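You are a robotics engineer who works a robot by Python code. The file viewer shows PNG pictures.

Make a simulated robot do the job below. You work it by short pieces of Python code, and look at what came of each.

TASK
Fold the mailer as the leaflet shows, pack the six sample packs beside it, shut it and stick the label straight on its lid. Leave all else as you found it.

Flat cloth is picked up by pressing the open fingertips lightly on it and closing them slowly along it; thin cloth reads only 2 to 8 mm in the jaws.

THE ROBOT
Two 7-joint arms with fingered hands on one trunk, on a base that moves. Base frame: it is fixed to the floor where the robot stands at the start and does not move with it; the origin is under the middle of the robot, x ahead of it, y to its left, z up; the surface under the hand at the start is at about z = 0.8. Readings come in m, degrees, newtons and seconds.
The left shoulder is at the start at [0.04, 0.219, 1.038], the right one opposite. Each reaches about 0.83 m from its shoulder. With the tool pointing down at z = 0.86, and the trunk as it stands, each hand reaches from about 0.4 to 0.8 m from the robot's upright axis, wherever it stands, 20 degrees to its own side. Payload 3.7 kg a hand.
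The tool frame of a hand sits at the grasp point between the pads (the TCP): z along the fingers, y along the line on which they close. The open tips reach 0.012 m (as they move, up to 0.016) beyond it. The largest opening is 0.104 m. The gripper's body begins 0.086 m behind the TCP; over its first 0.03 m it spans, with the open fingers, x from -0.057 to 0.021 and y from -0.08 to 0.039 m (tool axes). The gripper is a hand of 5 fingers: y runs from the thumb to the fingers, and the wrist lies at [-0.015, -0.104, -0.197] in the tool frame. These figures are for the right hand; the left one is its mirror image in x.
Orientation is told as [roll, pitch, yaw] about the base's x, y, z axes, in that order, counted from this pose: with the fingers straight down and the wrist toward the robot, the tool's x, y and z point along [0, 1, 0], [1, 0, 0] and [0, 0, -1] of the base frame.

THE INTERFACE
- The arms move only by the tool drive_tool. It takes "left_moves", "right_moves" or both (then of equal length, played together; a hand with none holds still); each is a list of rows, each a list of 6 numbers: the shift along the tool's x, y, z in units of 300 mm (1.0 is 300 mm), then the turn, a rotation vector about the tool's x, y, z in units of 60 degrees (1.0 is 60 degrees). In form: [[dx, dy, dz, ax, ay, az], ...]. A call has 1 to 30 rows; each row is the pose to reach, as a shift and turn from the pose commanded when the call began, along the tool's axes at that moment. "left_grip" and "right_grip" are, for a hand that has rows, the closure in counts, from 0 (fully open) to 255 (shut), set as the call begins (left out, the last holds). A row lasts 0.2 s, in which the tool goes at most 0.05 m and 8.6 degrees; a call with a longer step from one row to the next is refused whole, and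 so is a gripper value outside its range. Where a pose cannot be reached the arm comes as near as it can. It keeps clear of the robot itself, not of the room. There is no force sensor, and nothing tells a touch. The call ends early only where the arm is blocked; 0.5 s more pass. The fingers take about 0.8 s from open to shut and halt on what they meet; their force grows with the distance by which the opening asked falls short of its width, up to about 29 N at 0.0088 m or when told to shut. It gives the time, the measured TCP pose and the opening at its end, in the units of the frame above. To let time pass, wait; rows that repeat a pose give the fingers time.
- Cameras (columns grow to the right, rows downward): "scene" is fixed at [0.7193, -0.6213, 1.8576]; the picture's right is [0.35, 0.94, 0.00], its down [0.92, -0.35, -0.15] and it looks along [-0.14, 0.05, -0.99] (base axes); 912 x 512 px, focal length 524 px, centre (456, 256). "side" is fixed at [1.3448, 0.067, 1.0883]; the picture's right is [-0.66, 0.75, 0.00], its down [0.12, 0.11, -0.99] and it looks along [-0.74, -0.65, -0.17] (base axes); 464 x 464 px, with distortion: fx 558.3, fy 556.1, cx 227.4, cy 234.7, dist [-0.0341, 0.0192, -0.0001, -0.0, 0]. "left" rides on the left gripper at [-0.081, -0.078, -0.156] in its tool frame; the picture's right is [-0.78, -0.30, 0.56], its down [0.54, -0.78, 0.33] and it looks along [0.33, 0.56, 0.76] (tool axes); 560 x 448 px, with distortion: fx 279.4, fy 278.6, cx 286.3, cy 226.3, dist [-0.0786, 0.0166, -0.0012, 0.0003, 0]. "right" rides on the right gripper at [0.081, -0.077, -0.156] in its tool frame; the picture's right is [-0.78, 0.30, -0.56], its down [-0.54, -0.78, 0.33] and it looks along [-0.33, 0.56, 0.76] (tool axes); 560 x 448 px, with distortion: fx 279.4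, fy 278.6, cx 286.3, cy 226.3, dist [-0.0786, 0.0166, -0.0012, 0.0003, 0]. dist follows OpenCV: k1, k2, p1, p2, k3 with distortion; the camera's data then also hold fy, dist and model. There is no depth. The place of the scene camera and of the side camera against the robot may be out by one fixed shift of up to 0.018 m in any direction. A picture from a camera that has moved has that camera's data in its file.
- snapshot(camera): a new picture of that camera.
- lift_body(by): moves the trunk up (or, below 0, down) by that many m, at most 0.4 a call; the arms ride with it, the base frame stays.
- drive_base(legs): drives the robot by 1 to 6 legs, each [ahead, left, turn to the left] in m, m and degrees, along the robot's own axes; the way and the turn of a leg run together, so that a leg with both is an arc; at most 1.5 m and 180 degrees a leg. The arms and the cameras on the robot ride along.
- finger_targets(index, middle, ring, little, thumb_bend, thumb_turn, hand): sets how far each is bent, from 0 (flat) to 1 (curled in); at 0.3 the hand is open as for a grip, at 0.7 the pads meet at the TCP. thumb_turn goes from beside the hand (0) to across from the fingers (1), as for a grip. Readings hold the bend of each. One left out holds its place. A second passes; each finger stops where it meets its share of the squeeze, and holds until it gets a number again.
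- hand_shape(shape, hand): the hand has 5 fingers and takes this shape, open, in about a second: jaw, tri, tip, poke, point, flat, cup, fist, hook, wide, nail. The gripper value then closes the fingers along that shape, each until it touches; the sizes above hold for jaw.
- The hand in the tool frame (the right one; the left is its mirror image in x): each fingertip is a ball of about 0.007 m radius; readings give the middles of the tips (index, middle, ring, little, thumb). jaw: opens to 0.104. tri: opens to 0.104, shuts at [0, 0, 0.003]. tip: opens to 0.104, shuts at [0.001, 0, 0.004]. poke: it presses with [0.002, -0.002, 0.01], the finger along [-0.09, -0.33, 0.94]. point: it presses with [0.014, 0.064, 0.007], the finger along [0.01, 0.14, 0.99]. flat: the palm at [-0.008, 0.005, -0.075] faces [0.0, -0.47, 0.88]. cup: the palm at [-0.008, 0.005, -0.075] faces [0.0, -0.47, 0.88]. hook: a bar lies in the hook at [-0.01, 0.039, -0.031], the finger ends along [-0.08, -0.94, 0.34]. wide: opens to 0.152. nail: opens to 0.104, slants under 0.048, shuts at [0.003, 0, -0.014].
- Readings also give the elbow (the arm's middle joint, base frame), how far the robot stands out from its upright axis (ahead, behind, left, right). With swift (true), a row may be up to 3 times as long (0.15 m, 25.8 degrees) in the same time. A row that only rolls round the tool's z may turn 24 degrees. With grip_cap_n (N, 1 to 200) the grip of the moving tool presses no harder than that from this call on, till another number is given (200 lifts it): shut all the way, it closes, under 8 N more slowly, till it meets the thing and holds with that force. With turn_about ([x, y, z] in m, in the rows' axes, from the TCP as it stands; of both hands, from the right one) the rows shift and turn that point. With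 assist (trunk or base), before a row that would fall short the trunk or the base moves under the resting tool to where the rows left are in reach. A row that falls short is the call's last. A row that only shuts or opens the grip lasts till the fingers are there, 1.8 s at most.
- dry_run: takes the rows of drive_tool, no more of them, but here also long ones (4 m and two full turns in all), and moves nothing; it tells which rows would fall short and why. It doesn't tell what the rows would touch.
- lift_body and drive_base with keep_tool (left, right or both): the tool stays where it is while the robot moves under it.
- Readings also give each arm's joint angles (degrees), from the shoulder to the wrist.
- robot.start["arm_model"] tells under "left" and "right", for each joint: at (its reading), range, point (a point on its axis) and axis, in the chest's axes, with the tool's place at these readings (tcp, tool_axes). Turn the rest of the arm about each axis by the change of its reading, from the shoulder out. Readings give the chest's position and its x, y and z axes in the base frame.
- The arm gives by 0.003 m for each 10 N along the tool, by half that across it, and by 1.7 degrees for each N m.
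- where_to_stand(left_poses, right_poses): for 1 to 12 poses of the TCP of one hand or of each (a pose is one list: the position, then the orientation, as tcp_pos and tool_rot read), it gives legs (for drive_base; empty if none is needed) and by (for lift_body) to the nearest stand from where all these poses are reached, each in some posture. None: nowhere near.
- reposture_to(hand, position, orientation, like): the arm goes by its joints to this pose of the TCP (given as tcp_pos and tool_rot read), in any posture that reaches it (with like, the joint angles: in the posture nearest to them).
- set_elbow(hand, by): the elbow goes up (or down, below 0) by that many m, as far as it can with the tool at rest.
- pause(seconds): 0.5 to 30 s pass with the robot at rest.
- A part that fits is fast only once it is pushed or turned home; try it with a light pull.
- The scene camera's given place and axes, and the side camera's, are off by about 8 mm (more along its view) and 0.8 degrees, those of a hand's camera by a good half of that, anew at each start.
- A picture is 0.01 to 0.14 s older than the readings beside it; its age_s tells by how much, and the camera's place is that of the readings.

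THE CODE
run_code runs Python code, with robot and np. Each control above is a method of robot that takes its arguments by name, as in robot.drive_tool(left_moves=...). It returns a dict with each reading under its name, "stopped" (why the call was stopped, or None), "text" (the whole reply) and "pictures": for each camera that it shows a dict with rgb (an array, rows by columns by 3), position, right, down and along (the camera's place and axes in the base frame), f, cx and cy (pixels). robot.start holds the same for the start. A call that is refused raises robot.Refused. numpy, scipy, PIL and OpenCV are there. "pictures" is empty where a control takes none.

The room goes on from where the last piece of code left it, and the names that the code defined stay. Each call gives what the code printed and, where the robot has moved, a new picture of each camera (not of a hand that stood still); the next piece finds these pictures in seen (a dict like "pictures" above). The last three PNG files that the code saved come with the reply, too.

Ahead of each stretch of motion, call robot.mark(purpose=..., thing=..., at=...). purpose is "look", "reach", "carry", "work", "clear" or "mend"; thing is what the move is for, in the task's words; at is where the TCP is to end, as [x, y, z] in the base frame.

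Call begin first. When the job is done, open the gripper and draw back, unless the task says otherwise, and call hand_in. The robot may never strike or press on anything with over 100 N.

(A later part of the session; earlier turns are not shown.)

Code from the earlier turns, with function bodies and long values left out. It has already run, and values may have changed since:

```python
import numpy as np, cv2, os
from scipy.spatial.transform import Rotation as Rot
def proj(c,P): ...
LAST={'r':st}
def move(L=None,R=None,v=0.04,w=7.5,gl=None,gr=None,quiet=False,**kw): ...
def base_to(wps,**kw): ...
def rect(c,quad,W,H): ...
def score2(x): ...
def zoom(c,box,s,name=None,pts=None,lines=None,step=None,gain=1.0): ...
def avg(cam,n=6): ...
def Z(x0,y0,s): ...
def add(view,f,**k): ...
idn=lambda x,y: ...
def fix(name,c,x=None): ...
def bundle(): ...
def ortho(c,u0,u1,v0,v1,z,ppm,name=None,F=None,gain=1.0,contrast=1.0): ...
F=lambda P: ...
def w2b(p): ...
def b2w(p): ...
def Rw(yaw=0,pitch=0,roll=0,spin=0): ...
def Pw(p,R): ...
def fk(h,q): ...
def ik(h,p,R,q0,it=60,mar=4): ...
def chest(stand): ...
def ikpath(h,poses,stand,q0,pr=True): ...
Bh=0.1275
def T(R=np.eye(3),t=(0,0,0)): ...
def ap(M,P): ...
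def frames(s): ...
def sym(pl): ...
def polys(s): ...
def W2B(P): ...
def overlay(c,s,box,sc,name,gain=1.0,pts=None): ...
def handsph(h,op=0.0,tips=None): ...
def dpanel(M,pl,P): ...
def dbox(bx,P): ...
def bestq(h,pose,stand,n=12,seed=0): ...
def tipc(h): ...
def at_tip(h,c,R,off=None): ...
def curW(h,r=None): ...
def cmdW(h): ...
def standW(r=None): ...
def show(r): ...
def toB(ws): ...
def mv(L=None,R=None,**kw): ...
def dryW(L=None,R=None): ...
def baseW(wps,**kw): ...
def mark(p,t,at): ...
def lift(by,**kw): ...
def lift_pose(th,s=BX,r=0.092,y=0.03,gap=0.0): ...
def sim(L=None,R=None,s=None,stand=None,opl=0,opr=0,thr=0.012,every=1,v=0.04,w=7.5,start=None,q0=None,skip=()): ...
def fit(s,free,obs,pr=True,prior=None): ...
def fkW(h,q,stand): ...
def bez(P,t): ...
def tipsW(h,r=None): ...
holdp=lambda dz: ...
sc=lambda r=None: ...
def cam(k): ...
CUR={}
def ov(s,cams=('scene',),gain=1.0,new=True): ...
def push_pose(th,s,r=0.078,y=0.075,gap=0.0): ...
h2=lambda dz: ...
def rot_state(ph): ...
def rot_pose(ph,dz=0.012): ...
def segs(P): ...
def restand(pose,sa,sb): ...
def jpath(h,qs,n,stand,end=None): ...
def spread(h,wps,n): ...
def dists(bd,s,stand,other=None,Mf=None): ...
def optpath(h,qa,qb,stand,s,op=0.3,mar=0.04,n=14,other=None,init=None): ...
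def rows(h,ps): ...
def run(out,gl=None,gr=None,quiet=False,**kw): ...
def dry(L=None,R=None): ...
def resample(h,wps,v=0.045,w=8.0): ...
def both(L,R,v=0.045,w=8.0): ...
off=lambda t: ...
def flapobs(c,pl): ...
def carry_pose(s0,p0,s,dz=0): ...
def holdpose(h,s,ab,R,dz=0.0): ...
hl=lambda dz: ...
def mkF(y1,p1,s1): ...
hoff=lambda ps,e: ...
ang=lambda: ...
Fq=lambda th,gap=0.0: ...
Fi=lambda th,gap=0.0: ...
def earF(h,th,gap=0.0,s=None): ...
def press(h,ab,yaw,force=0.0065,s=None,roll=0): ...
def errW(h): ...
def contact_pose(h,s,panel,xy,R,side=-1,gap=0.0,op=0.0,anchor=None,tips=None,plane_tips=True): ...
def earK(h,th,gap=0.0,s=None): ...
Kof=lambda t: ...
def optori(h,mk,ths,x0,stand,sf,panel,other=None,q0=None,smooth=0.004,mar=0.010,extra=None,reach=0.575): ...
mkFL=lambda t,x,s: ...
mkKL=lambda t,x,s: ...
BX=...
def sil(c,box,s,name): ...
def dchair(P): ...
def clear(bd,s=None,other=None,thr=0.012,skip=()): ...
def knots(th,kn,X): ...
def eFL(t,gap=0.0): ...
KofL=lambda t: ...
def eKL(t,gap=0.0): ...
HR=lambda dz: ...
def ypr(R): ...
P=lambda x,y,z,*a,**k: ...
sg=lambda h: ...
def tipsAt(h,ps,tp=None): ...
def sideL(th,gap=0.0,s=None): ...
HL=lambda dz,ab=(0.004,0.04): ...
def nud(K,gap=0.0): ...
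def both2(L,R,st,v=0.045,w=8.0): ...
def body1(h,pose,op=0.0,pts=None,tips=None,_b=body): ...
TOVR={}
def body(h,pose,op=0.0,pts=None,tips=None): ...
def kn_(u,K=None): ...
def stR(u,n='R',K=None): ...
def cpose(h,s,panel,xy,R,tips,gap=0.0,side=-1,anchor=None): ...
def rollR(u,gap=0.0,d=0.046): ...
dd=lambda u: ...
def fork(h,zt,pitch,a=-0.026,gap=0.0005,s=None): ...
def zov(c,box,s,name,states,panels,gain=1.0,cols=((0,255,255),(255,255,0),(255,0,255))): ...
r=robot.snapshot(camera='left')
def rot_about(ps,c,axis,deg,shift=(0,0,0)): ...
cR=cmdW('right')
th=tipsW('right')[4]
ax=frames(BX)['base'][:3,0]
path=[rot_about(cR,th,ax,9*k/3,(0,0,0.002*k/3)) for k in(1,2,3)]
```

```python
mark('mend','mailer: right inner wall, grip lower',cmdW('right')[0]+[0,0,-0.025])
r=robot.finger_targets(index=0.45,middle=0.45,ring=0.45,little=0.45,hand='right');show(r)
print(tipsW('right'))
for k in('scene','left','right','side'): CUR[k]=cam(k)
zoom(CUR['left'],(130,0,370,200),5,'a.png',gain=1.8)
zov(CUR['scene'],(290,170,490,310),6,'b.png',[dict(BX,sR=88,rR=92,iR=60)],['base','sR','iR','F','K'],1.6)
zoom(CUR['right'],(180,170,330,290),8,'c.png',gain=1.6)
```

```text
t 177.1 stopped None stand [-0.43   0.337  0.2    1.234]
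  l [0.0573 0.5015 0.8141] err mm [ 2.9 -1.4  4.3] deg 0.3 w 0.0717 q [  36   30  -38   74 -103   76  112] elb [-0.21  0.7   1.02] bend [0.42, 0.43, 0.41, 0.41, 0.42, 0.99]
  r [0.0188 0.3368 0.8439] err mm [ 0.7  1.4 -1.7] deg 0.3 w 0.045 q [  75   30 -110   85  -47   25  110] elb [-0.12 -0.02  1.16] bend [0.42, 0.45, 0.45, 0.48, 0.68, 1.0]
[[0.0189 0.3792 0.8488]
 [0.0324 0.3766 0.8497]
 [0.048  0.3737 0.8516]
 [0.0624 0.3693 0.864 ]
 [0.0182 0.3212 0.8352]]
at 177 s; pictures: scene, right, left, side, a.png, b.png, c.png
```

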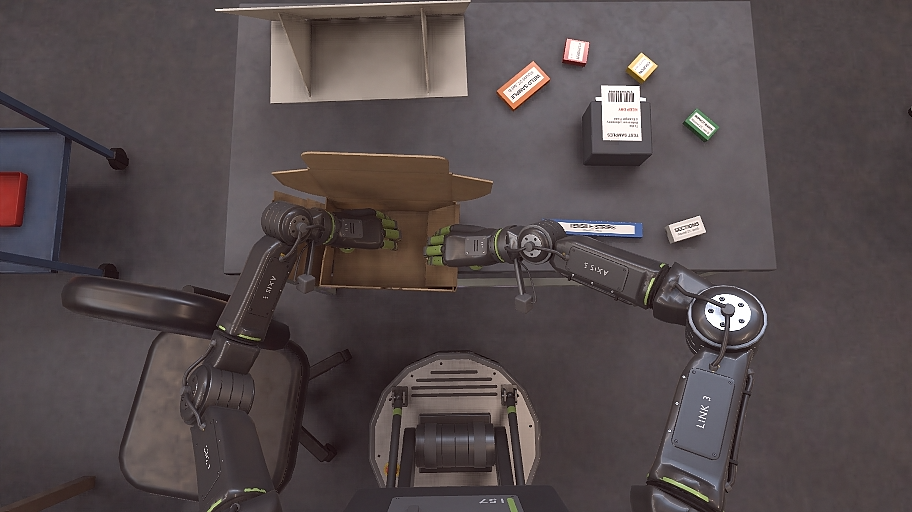

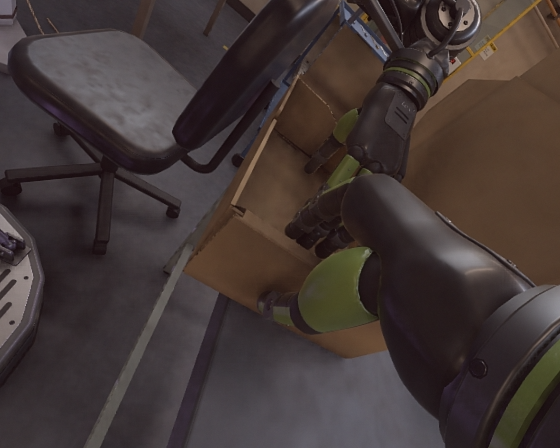

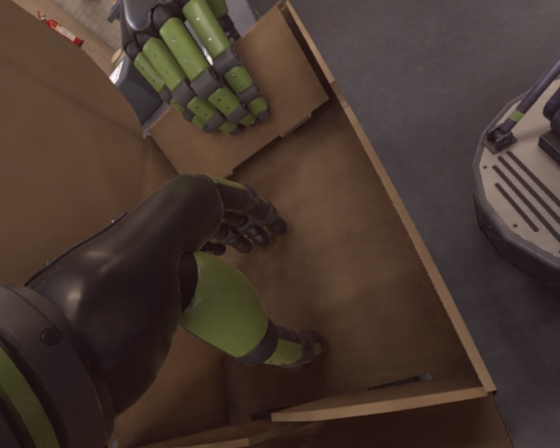

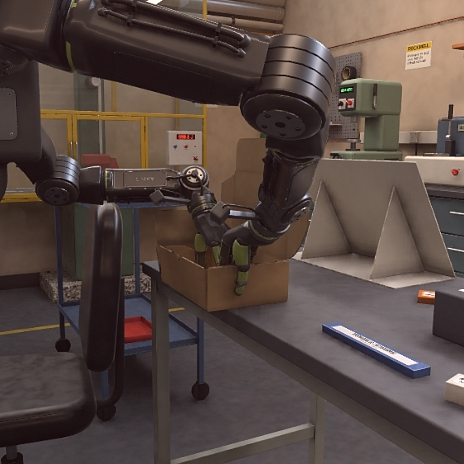

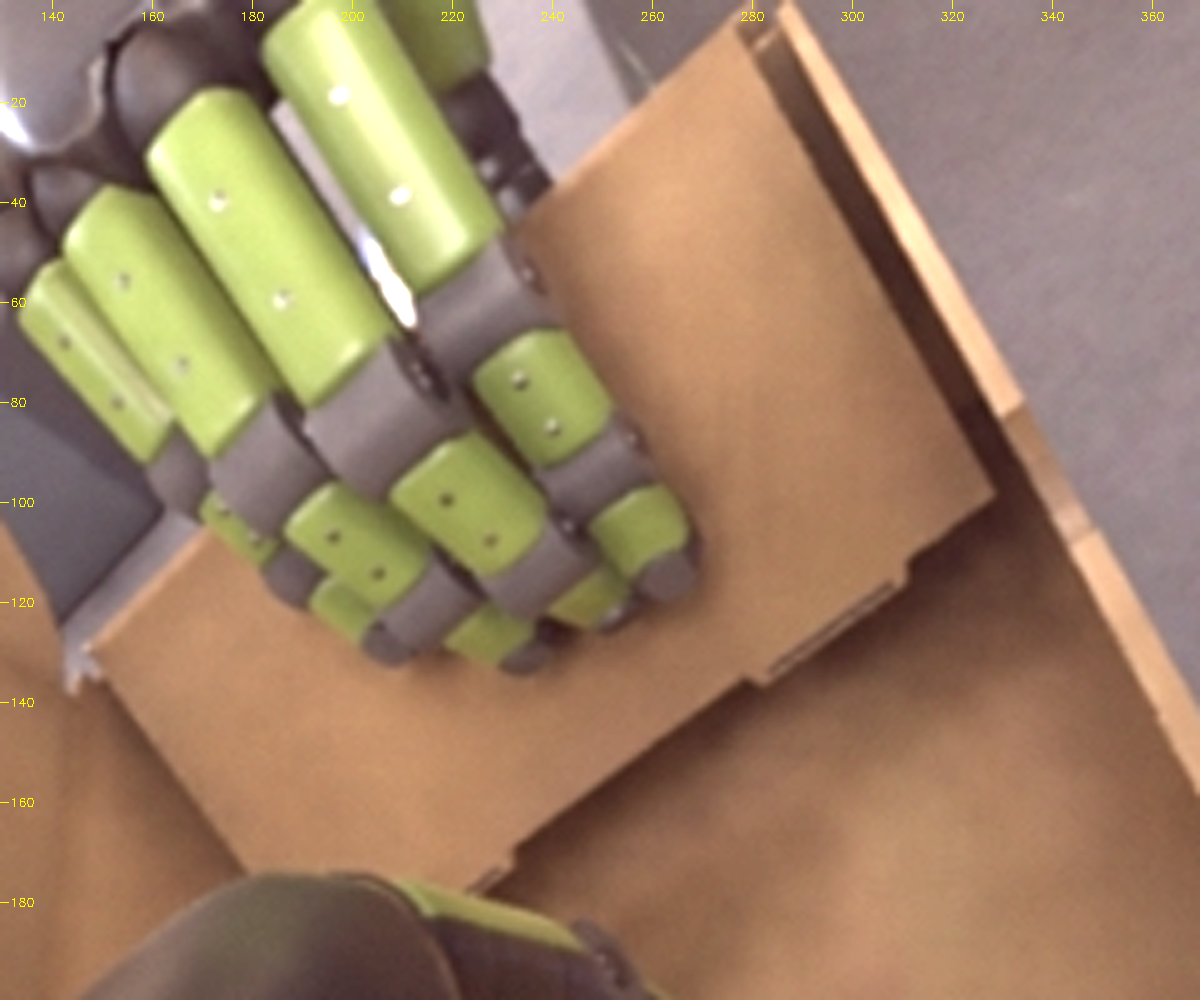

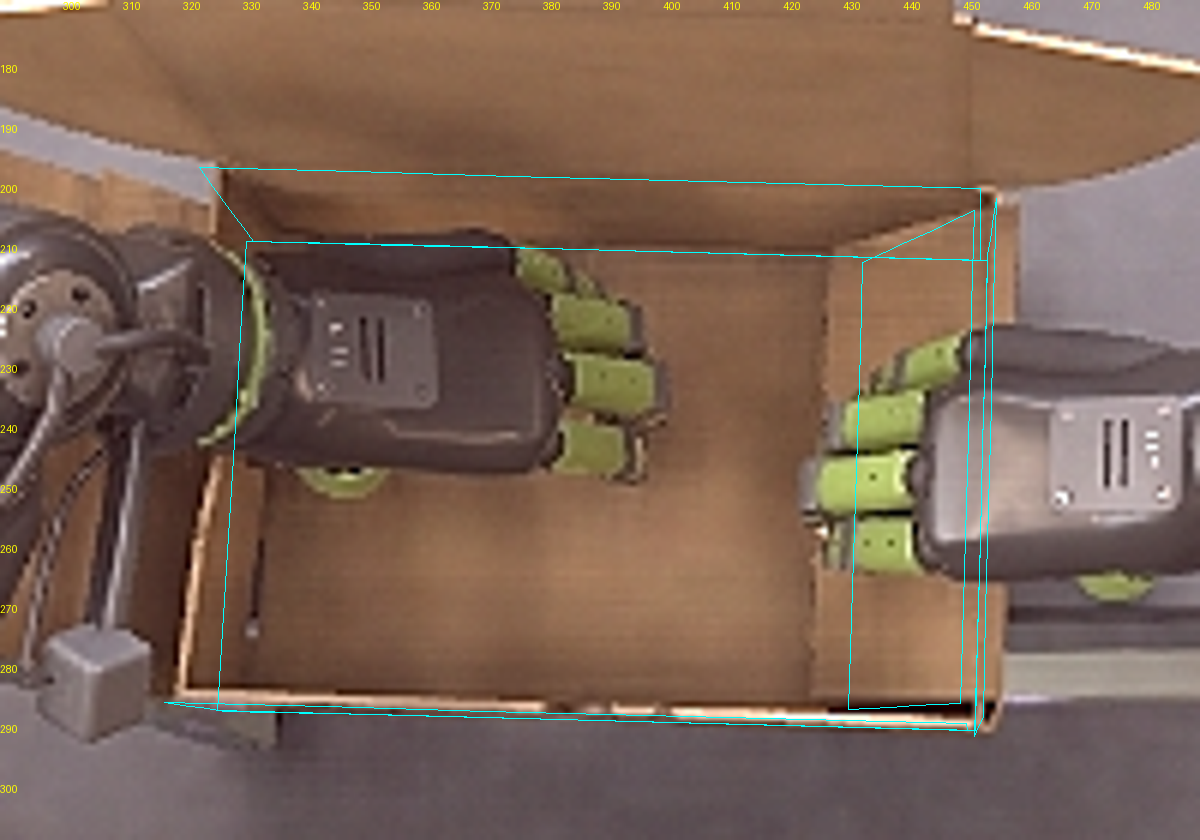

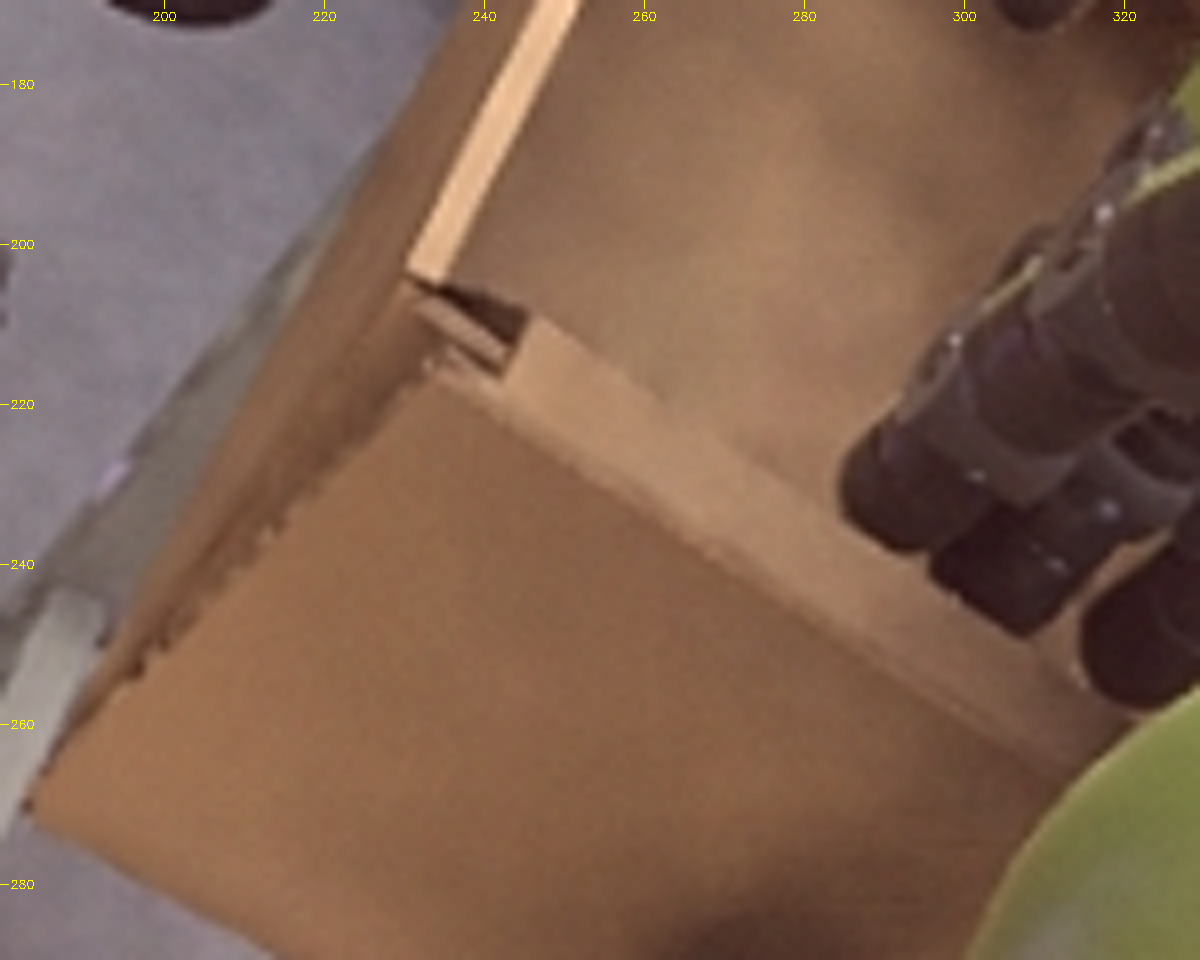

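```python
ims=[cam('left')['rgb'].astype(float) for _ in range(6)]
av=dict(CUR['left'],rgb=np.mean(ims,0).astype(np.uint8))
zov(av,(265,90,335,150),16,'a.png',[],[],2.0)
ims=[cam('right')['rgb'].astype(float) for _ in range(6)]
av2=dict(CUR['right'],rgb=np.mean(ims,0).astype(np.uint8))
zov(av2,(220,190,270,235),22,'b.png',[],[],1.8)
c=CUR['scene'];cl=CUR['left'];cr=CUR['right']
z6=lambda x,y:(290+x/6-0.5,170+y/6-0.5)
obs=[(c,'F',(0.078,-0.125),z6(180,695)),(c,'F',(0.078,0.125),z6(985,727)),(c,'K',(0.078,-0.125),z6(998,188)),(c,'K',(0.078,0.125),z6(222,166)),(cl,'F',(0.078,0.125),(287,1.5)),(cl,'F',(0.078,-0.125),(492,390)),(cr,'F',(0.078,0.125),(232.5,204)),(cr,'base',(-0.081,-0.1275),(184,269.5)),
 (cl,'iR',(0.076,-0.076),(328,98.5)),(c,'iR',(0.076,0.076),z6(828,247)),(cr,'sR',(0.0785,-0.083),(234.5,216.5)),(c,'sR',(0.0785,0.083),z6(1017,205))]
t=fit(dict(BX,sR=87,rR=88,iR=50),['X','Y','yaw','F','K','sR','rR','iR'],obs)
zov(cl,(130,0,370,200),5,'c.png',[t],['sR','rR','iR','F'],1.8)
```

```text
{'X': 0.0509, 'Y': 0.4585, 'yaw': 357.3, 'F': 85.5, 'K': 86.5, 'sR': 84.5, 'rR': 126.0, 'iR': 9.3} res [1.5 1.2 0.5 1.3 2.1 0.9 4.7 3.5 1.7 1.  1.3 1.9]
at 177 s; pictures: a.png, b.png, c.png
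```

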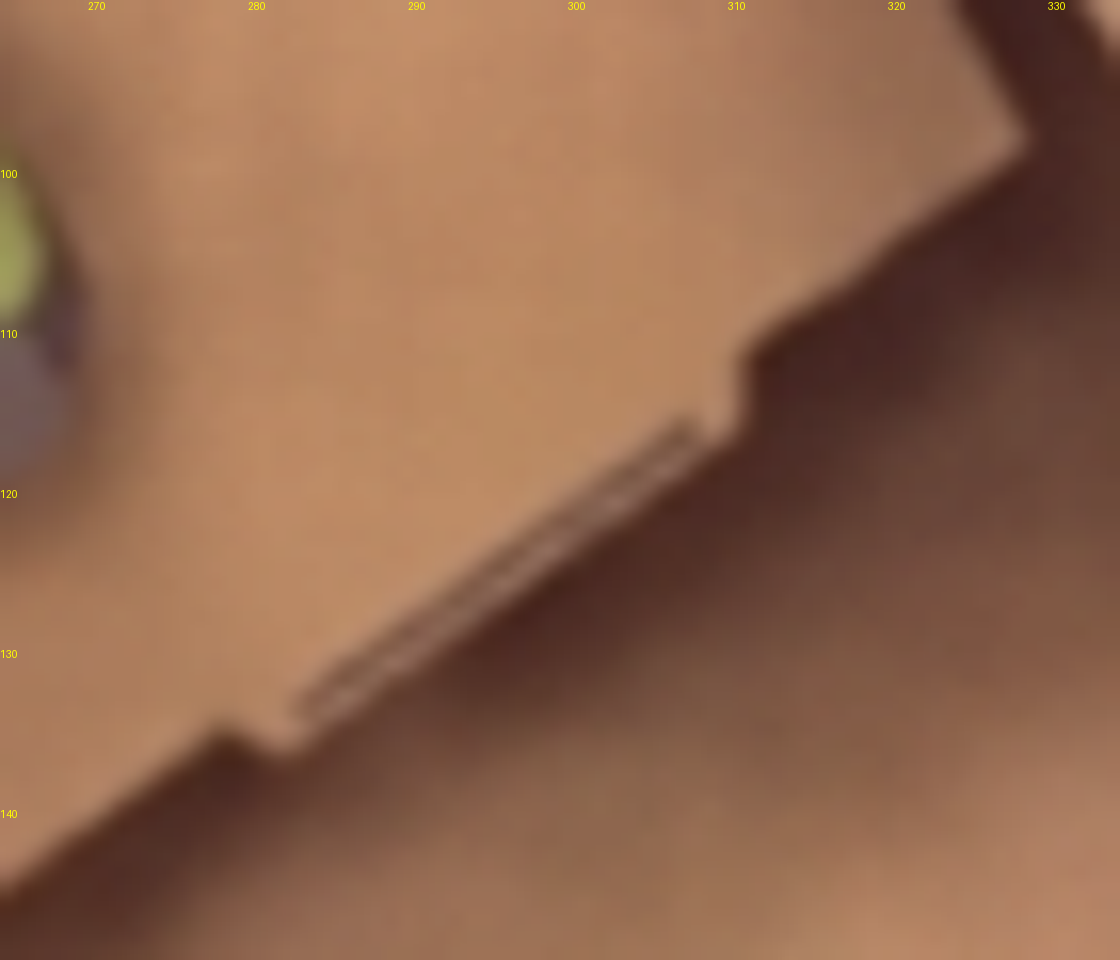

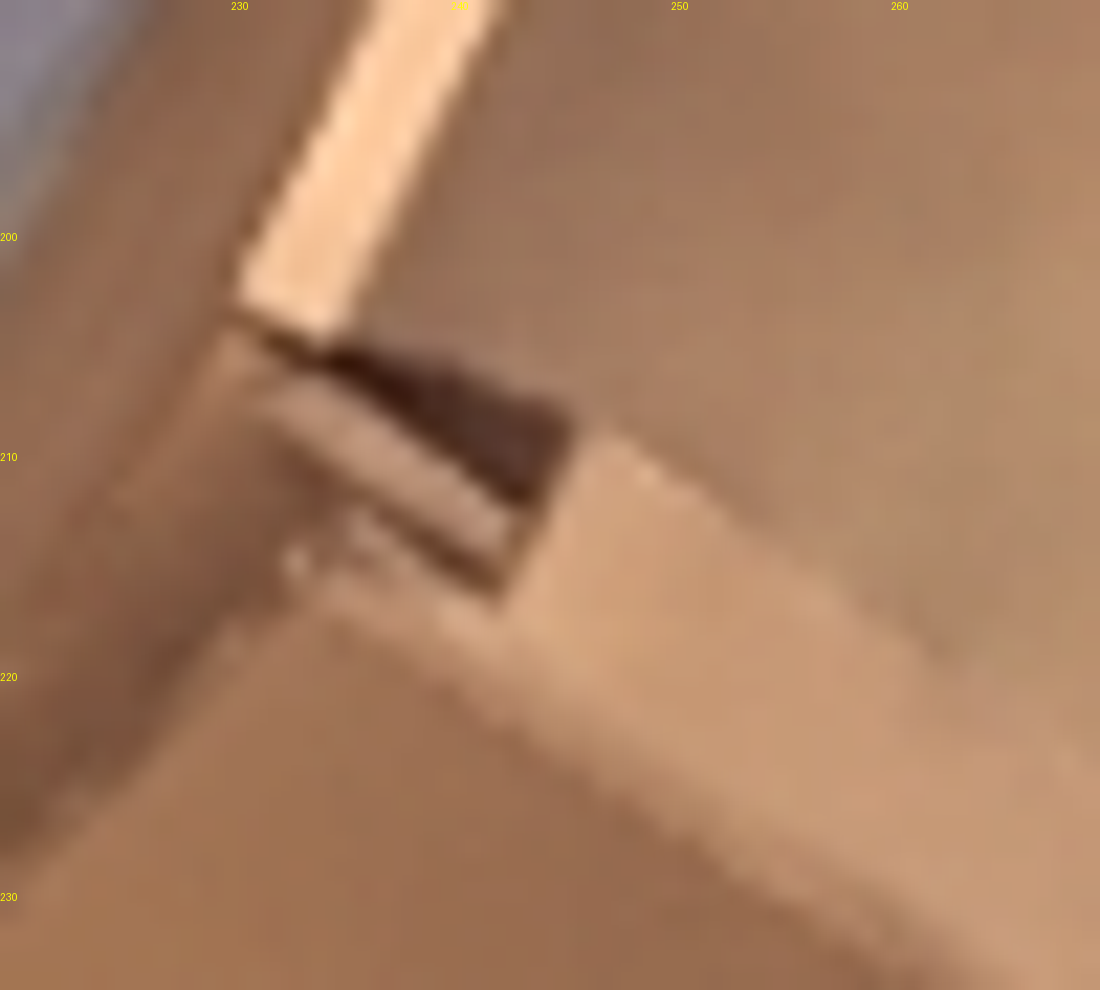

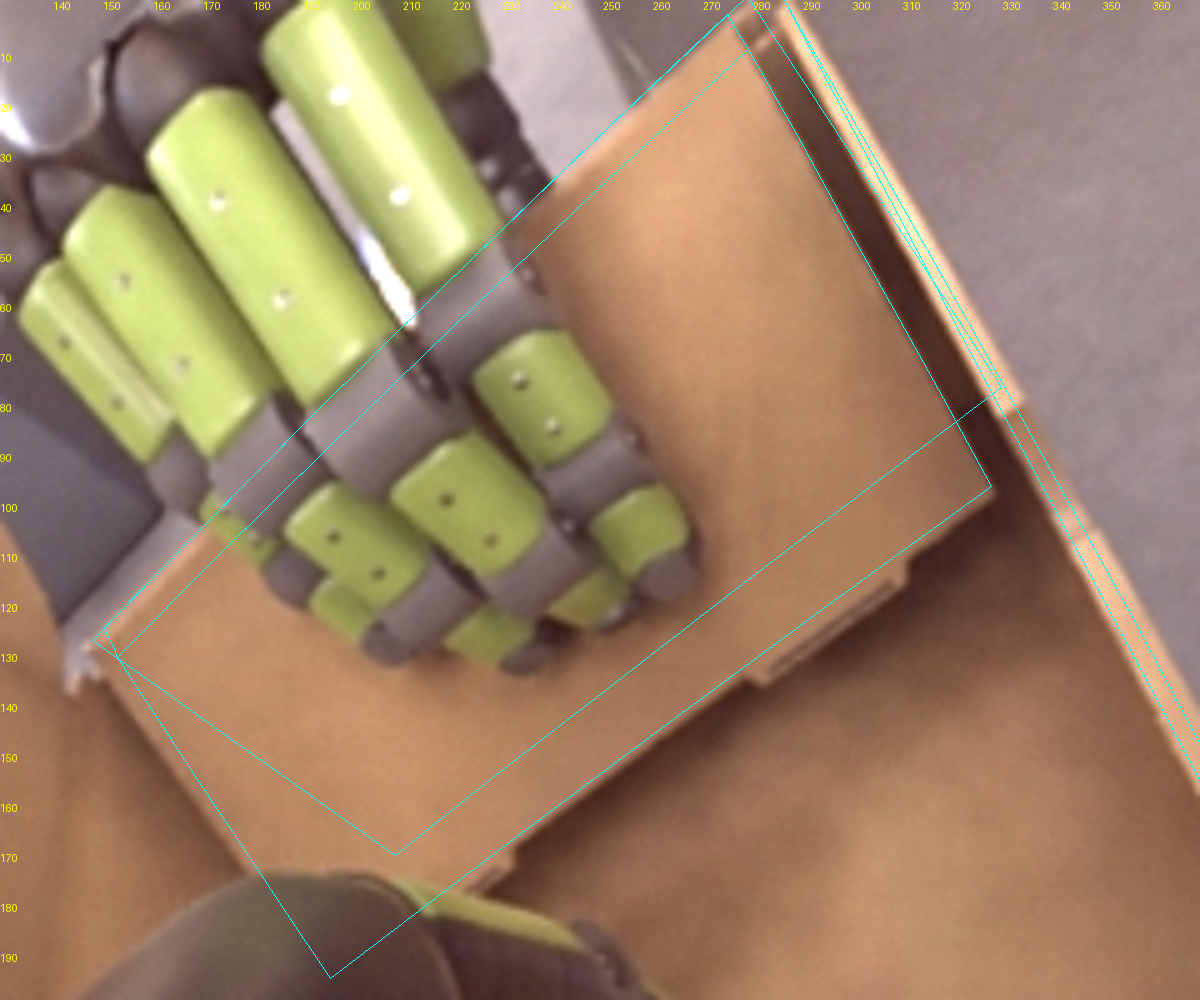

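```python
for r_ in (60,70,80,90,100,110,120):
    M=frames(dict(t,rR=r_,iR=135-r_));q=proj(cr,W2B(ap(M['rR'],[[0,-0.079,-0.001],[0.007,-0.079,-0.001]])));q2=proj(cl,W2B(ap(M['rR'],[[0,-0.079,-0.001],[0.007,-0.079,-0.001]])))
    print(r_,q.round(1).tolist(),(q[1]-q[0]).round(1),(q2[1]-q2[0]).round(1))
zov(av,(255,0,305,40),22,'a.png',[],[],1.8)
zov(av,(130,105,180,150),20,'b.png',[],[],1.8)
```

```text
60 [[242.0, 219.5], [249.0, 208.4]] [  7.  -11.2] [-2.  -2.2]
70 [[242.1, 219.3], [248.4, 208.4]] [  6.3 -10.9] [-1.  -0.7]
80 [[242.3, 219.0], [247.6, 208.8]] [  5.3 -10.2] [0.  0.9]
90 [[242.4, 218.7], [246.7, 209.5]] [ 4.2 -9.2] [1.1 2.4]
100 [[242.5, 218.5], [245.6, 210.5]] [ 3. -8.] [2.  3.9]
110 [[242.6, 218.3], [244.4, 211.7]] [ 1.8 -6.6] [3.  5.2]
120 [[242.6, 218.2], [243.1, 213.2]] [ 0.5 -5. ] [3.8 6.3]
at 177 s; pictures: a.png, b.png
```

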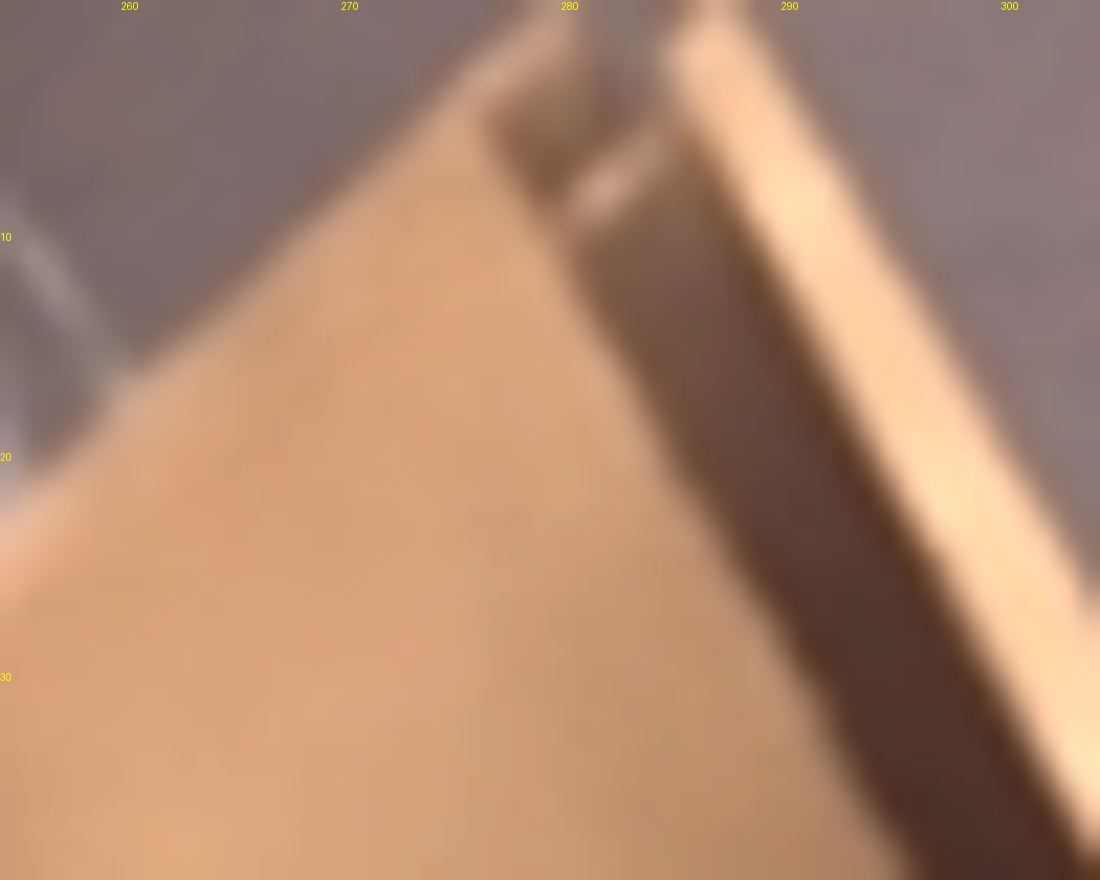

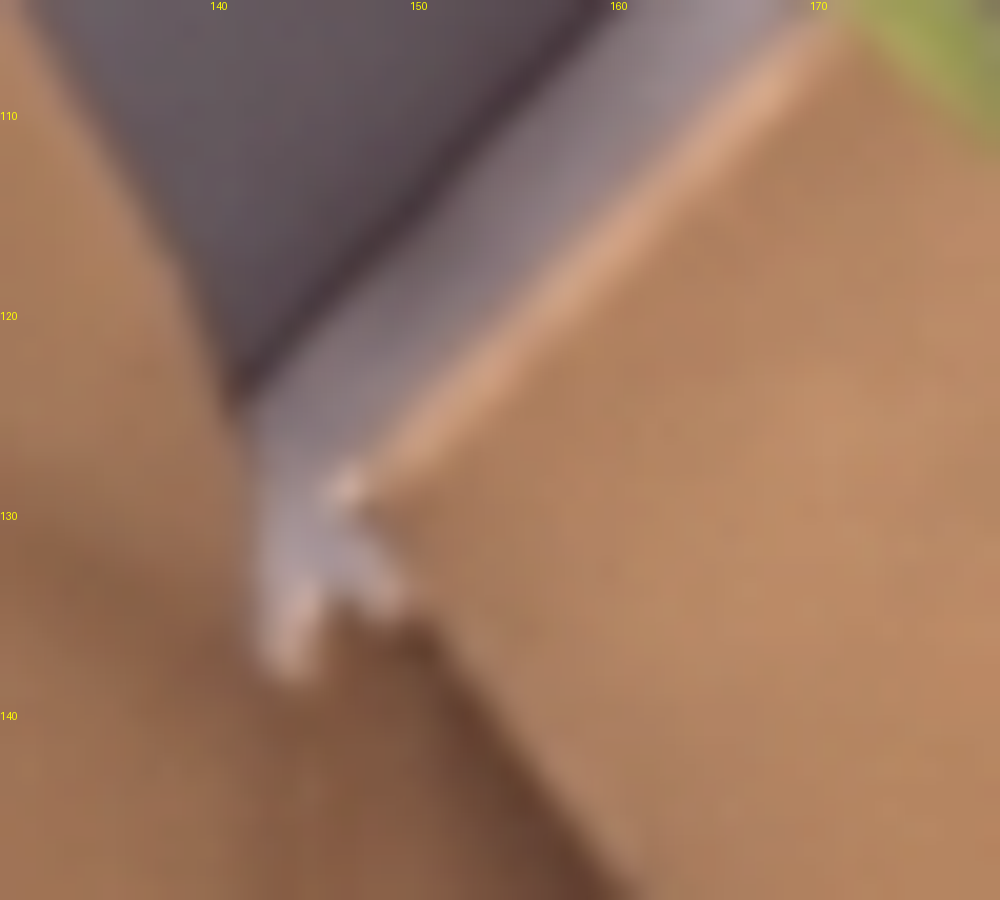

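```python
BX.update(X=t['X'],Y=t['Y'],yaw=t['yaw'],F=85.5,K=86.5)
eR=np.array([0.0007,0.001,-0.0012])
def deep(h,u,z,pitch,a=-0.024):
    g=1 if h=='right' else -1;R=Rw(yaw=ang()+g*89.5,pitch=pitch)
    return (ap(frames(BX)['base'],[a,-g*(Bh-u),z])[0]-R@np.array([0,0,0.004]),R)
path=[deep('right',0.003,0.028,6),deep('right',0.0015,0.0145,1)]
TOVR['right']=np.array(LAST['r']['right_fingertips']);sim(None,path,dict(BX,sR=88,rR=95,iR=62),opl=0.7,v=0.012,skip=('iR',));TOVR.clear()
mark('mend','mailer: right inner wall, tabs into slots',path[-1][0])
mv(None,[hoff(p,eR) for p in path],v=0.012,w=5);print(tipsW('right'))
p=hoff(deep('right',0.0005,0.0145,1),eR)
mv(None,[p]*6,gr=255);print(tipsW('right'))
for k in('scene','left','right','side'): CUR[k]=cam(k)
zoom(CUR['left'],(130,0,370,200),5,'a.png',gain=1.8)
zov(CUR['scene'],(290,170,490,310),6,'b.png',[dict(BX,sR=90,rR=90,iR=90)],['base','sR','iR','F','K'],1.6)
zoom(CUR['right'],(180,170,330,290),8,'c.png',gain=1.6)
```

```text
0 r [0.021 0.335 0.837] [  80   26 -117   85  -54   24  121] sR/tip:5
1 r [0.021 0.334 0.83 ] [  81   24 -118   84  -57   24  126] sR/tip:6 rR/palm:12
2 r [0.021 0.334 0.823] [  81   23 -119   83  -61   25  130] table/tip:8 base/tip:7 eFR/palm:8 sR/tip:7 sR/palm:8 rR/palm:6
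t 179.2 stopped None stand [-0.429  0.338  0.2    1.234]
  l [0.0573 0.5015 0.8141] err mm [ 2.9 -1.4  4.3] deg 0.3 w 0.0717 q [  36   30  -38   74 -103   76  112] elb [-0.21  0.71  1.02] bend [0.42, 0.42, 0.41, 0.41, 0.42, 0.99]
  r [0.0196 0.3341 0.8235] err mm [-0.7  1.4 -1.2] deg 0.2 w 0.0373 q [  84   21 -124   83  -52   23  125] elb [-0.09  0.02  1.2 ] bend [0.47, 0.45, 0.45, 0.45, 0.68, 1.0]
[[0.0108 0.3688 0.8173]
 [0.0326 0.372  0.8201]
 [0.0489 0.3717 0.8233]
 [0.065  0.3728 0.8355]
 [0.0189 0.3171 0.8182]]
t 180.8 stopped None stand [-0.429  0.338  0.2    1.234]
  l [0.0573 0.5026 0.8155] err mm [ 2.9 -0.2  5.7] deg 0.3 w 0.0731 q [  36   30  -37   74 -102   76  111] elb [-0.21  0.71  1.02] bend [0.42, 0.44, 0.41, 0.41, 0.41, 0.99]
  r [0.0202 0.329  0.8215] err mm [-0.  -2.7 -3.2] deg 0.5 w 0.0365 q [  84   21 -124   83  -52   23  124] elb [-0.09  0.02  1.19] bend [0.47, 0.49, 0.47, 0.46, 0.74, 1.0]
[[0.016  0.3646 0.817 ]
 [0.0331 0.362  0.8191]
 [0.0489 0.3656 0.8223]
 [0.0641 0.3661 0.8341]
 [0.0189 0.3285 0.8219]]
at 181 s; pictures: scene, right, side, a.png, b.png, c.png
```

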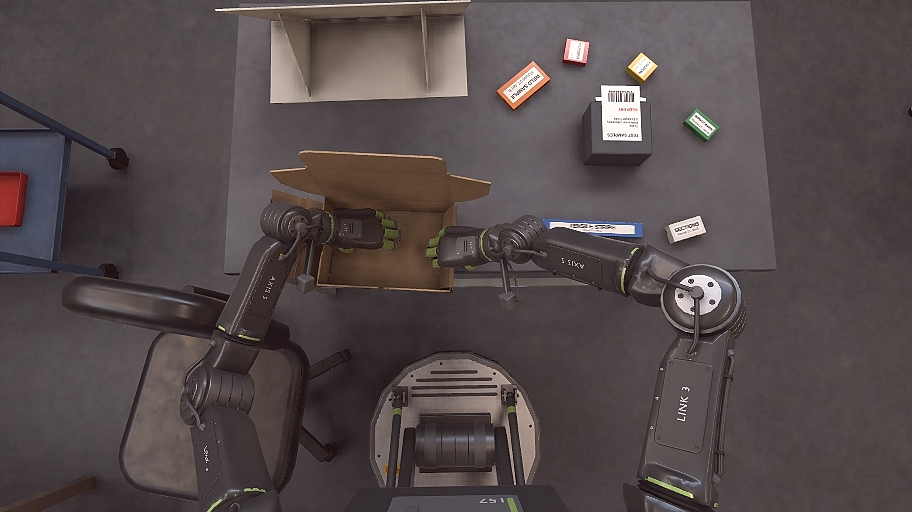

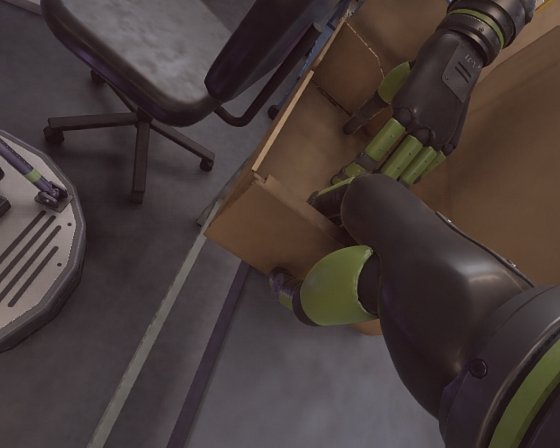

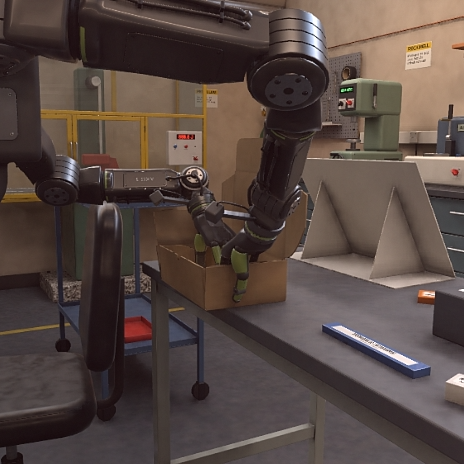

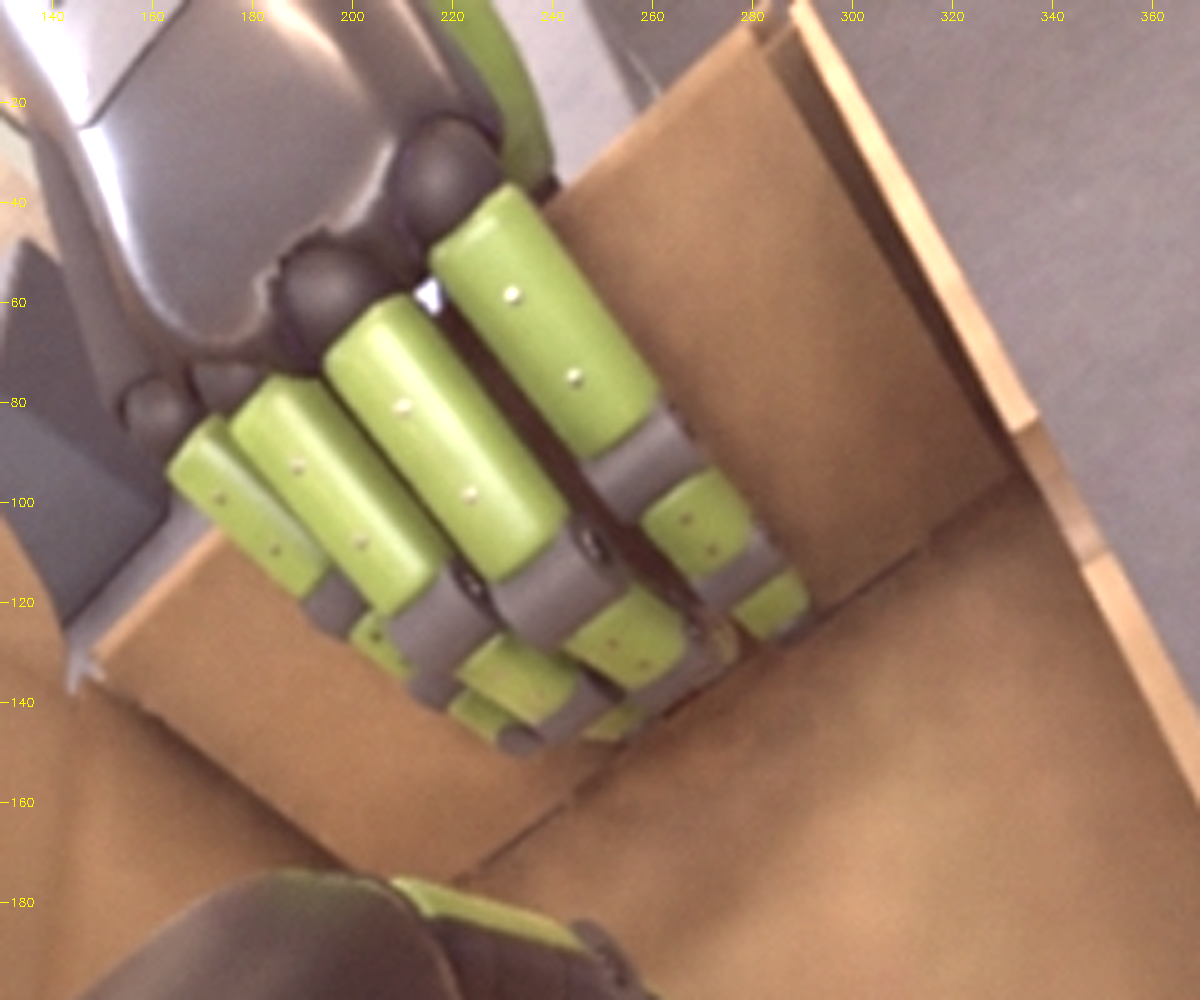

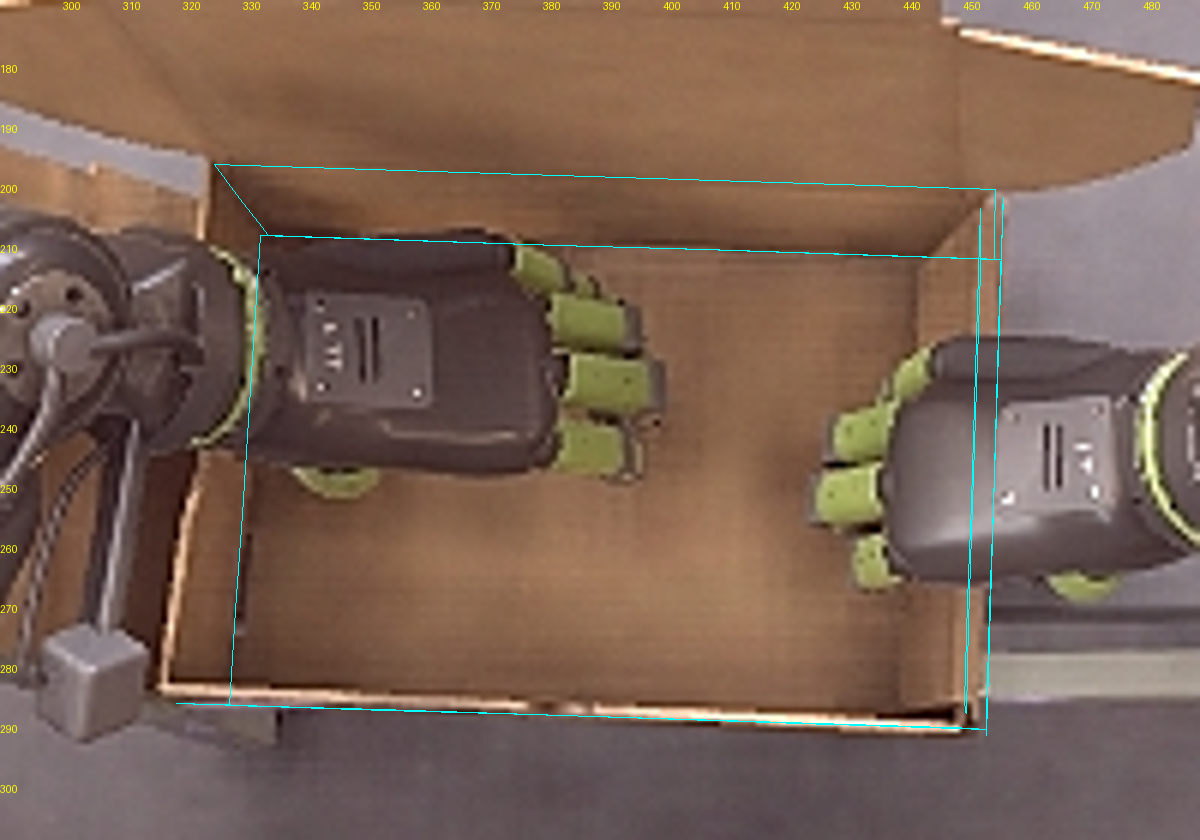

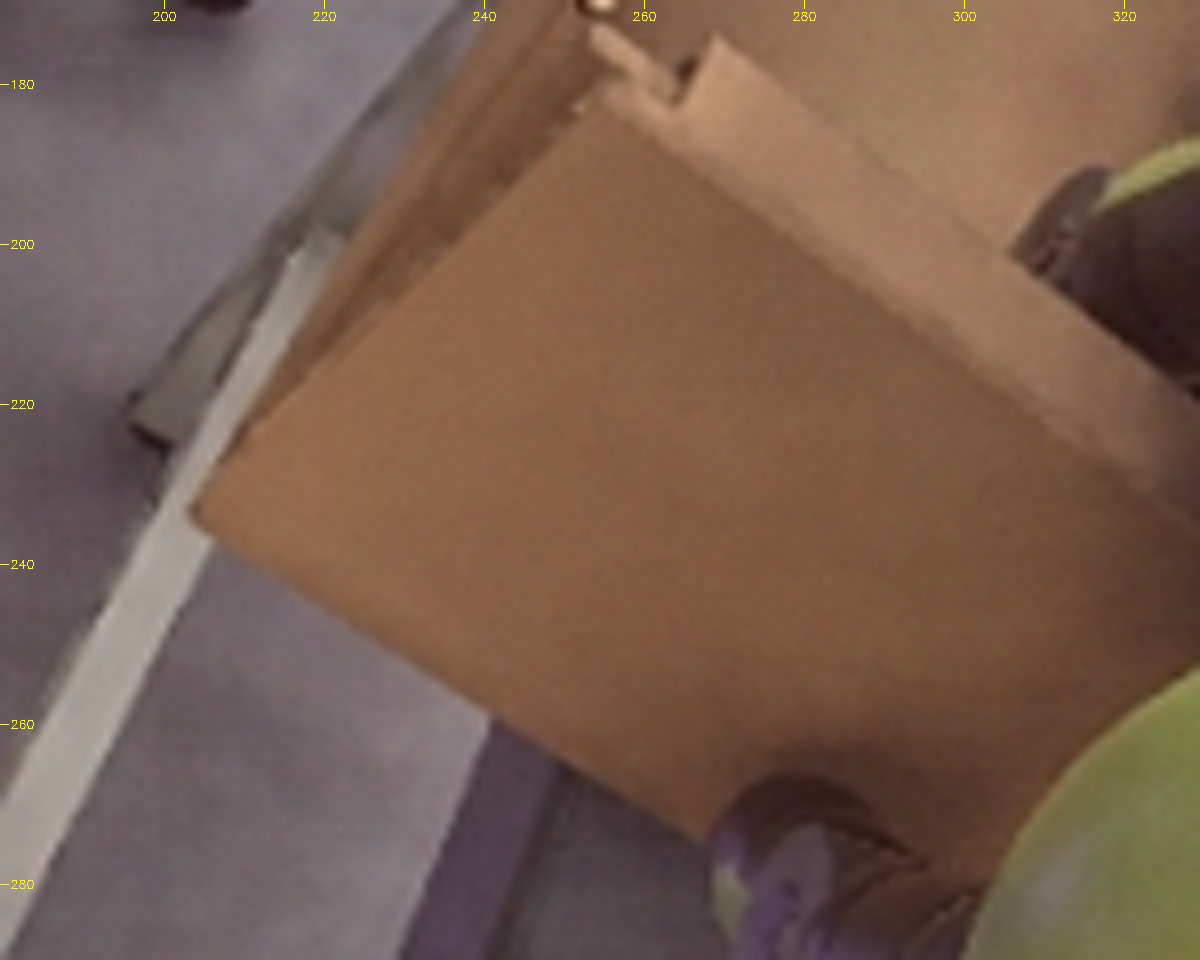

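```python
cR=cmdW('right');bY=frames(BX)['base'][:3,1]
def look3():
    for k in('scene','left','right'): CUR[k]=cam(k)
    zoom(CUR['left'],(130,0,370,200),5,'a.png',gain=1.8)
    zov(CUR['scene'],(290,170,490,310),6,'b.png',[dict(BX,sR=90,rR=90,iR=90)],['base','sR','iR','F','K'],1.6)
p=(cR[0]-0.012*bY+[0,0,0.002],cR[1])
mark('work','mailer: right inner wall, tabs into slots',p[0])
mv(None,[p,p],v=0.004);print(tipsW('right'))
look3()
```

```text
t 182.6 stopped None stand [-0.43   0.338  0.2    1.235]
  l [0.057  0.5011 0.8142] err mm [ 2.6 -1.7  4.4] deg 0.6 w 0.0731 q [  36   30  -37   74 -102   76  111] elb [-0.21  0.71  1.02] bend [0.41, 0.42, 0.41, 0.41, 0.42, 0.99]
  r [0.0199 0.3184 0.8235] err mm [ 0.3 -1.3 -3.2] deg 0.6 w 0.0178 q [  84   23 -124   84  -52   23  124] elb [-0.1   0.01  1.2 ] bend [0.56, 0.57, 0.52, 0.5, 0.73, 1.0]
[[0.015  0.3448 0.8203]
 [0.0318 0.3435 0.8206]
 [0.0493 0.3483 0.8239]
 [0.0644 0.3514 0.8353]
 [0.0196 0.3259 0.8238]]
at 183 s; pictures: scene, right, side, a.png, b.png
```

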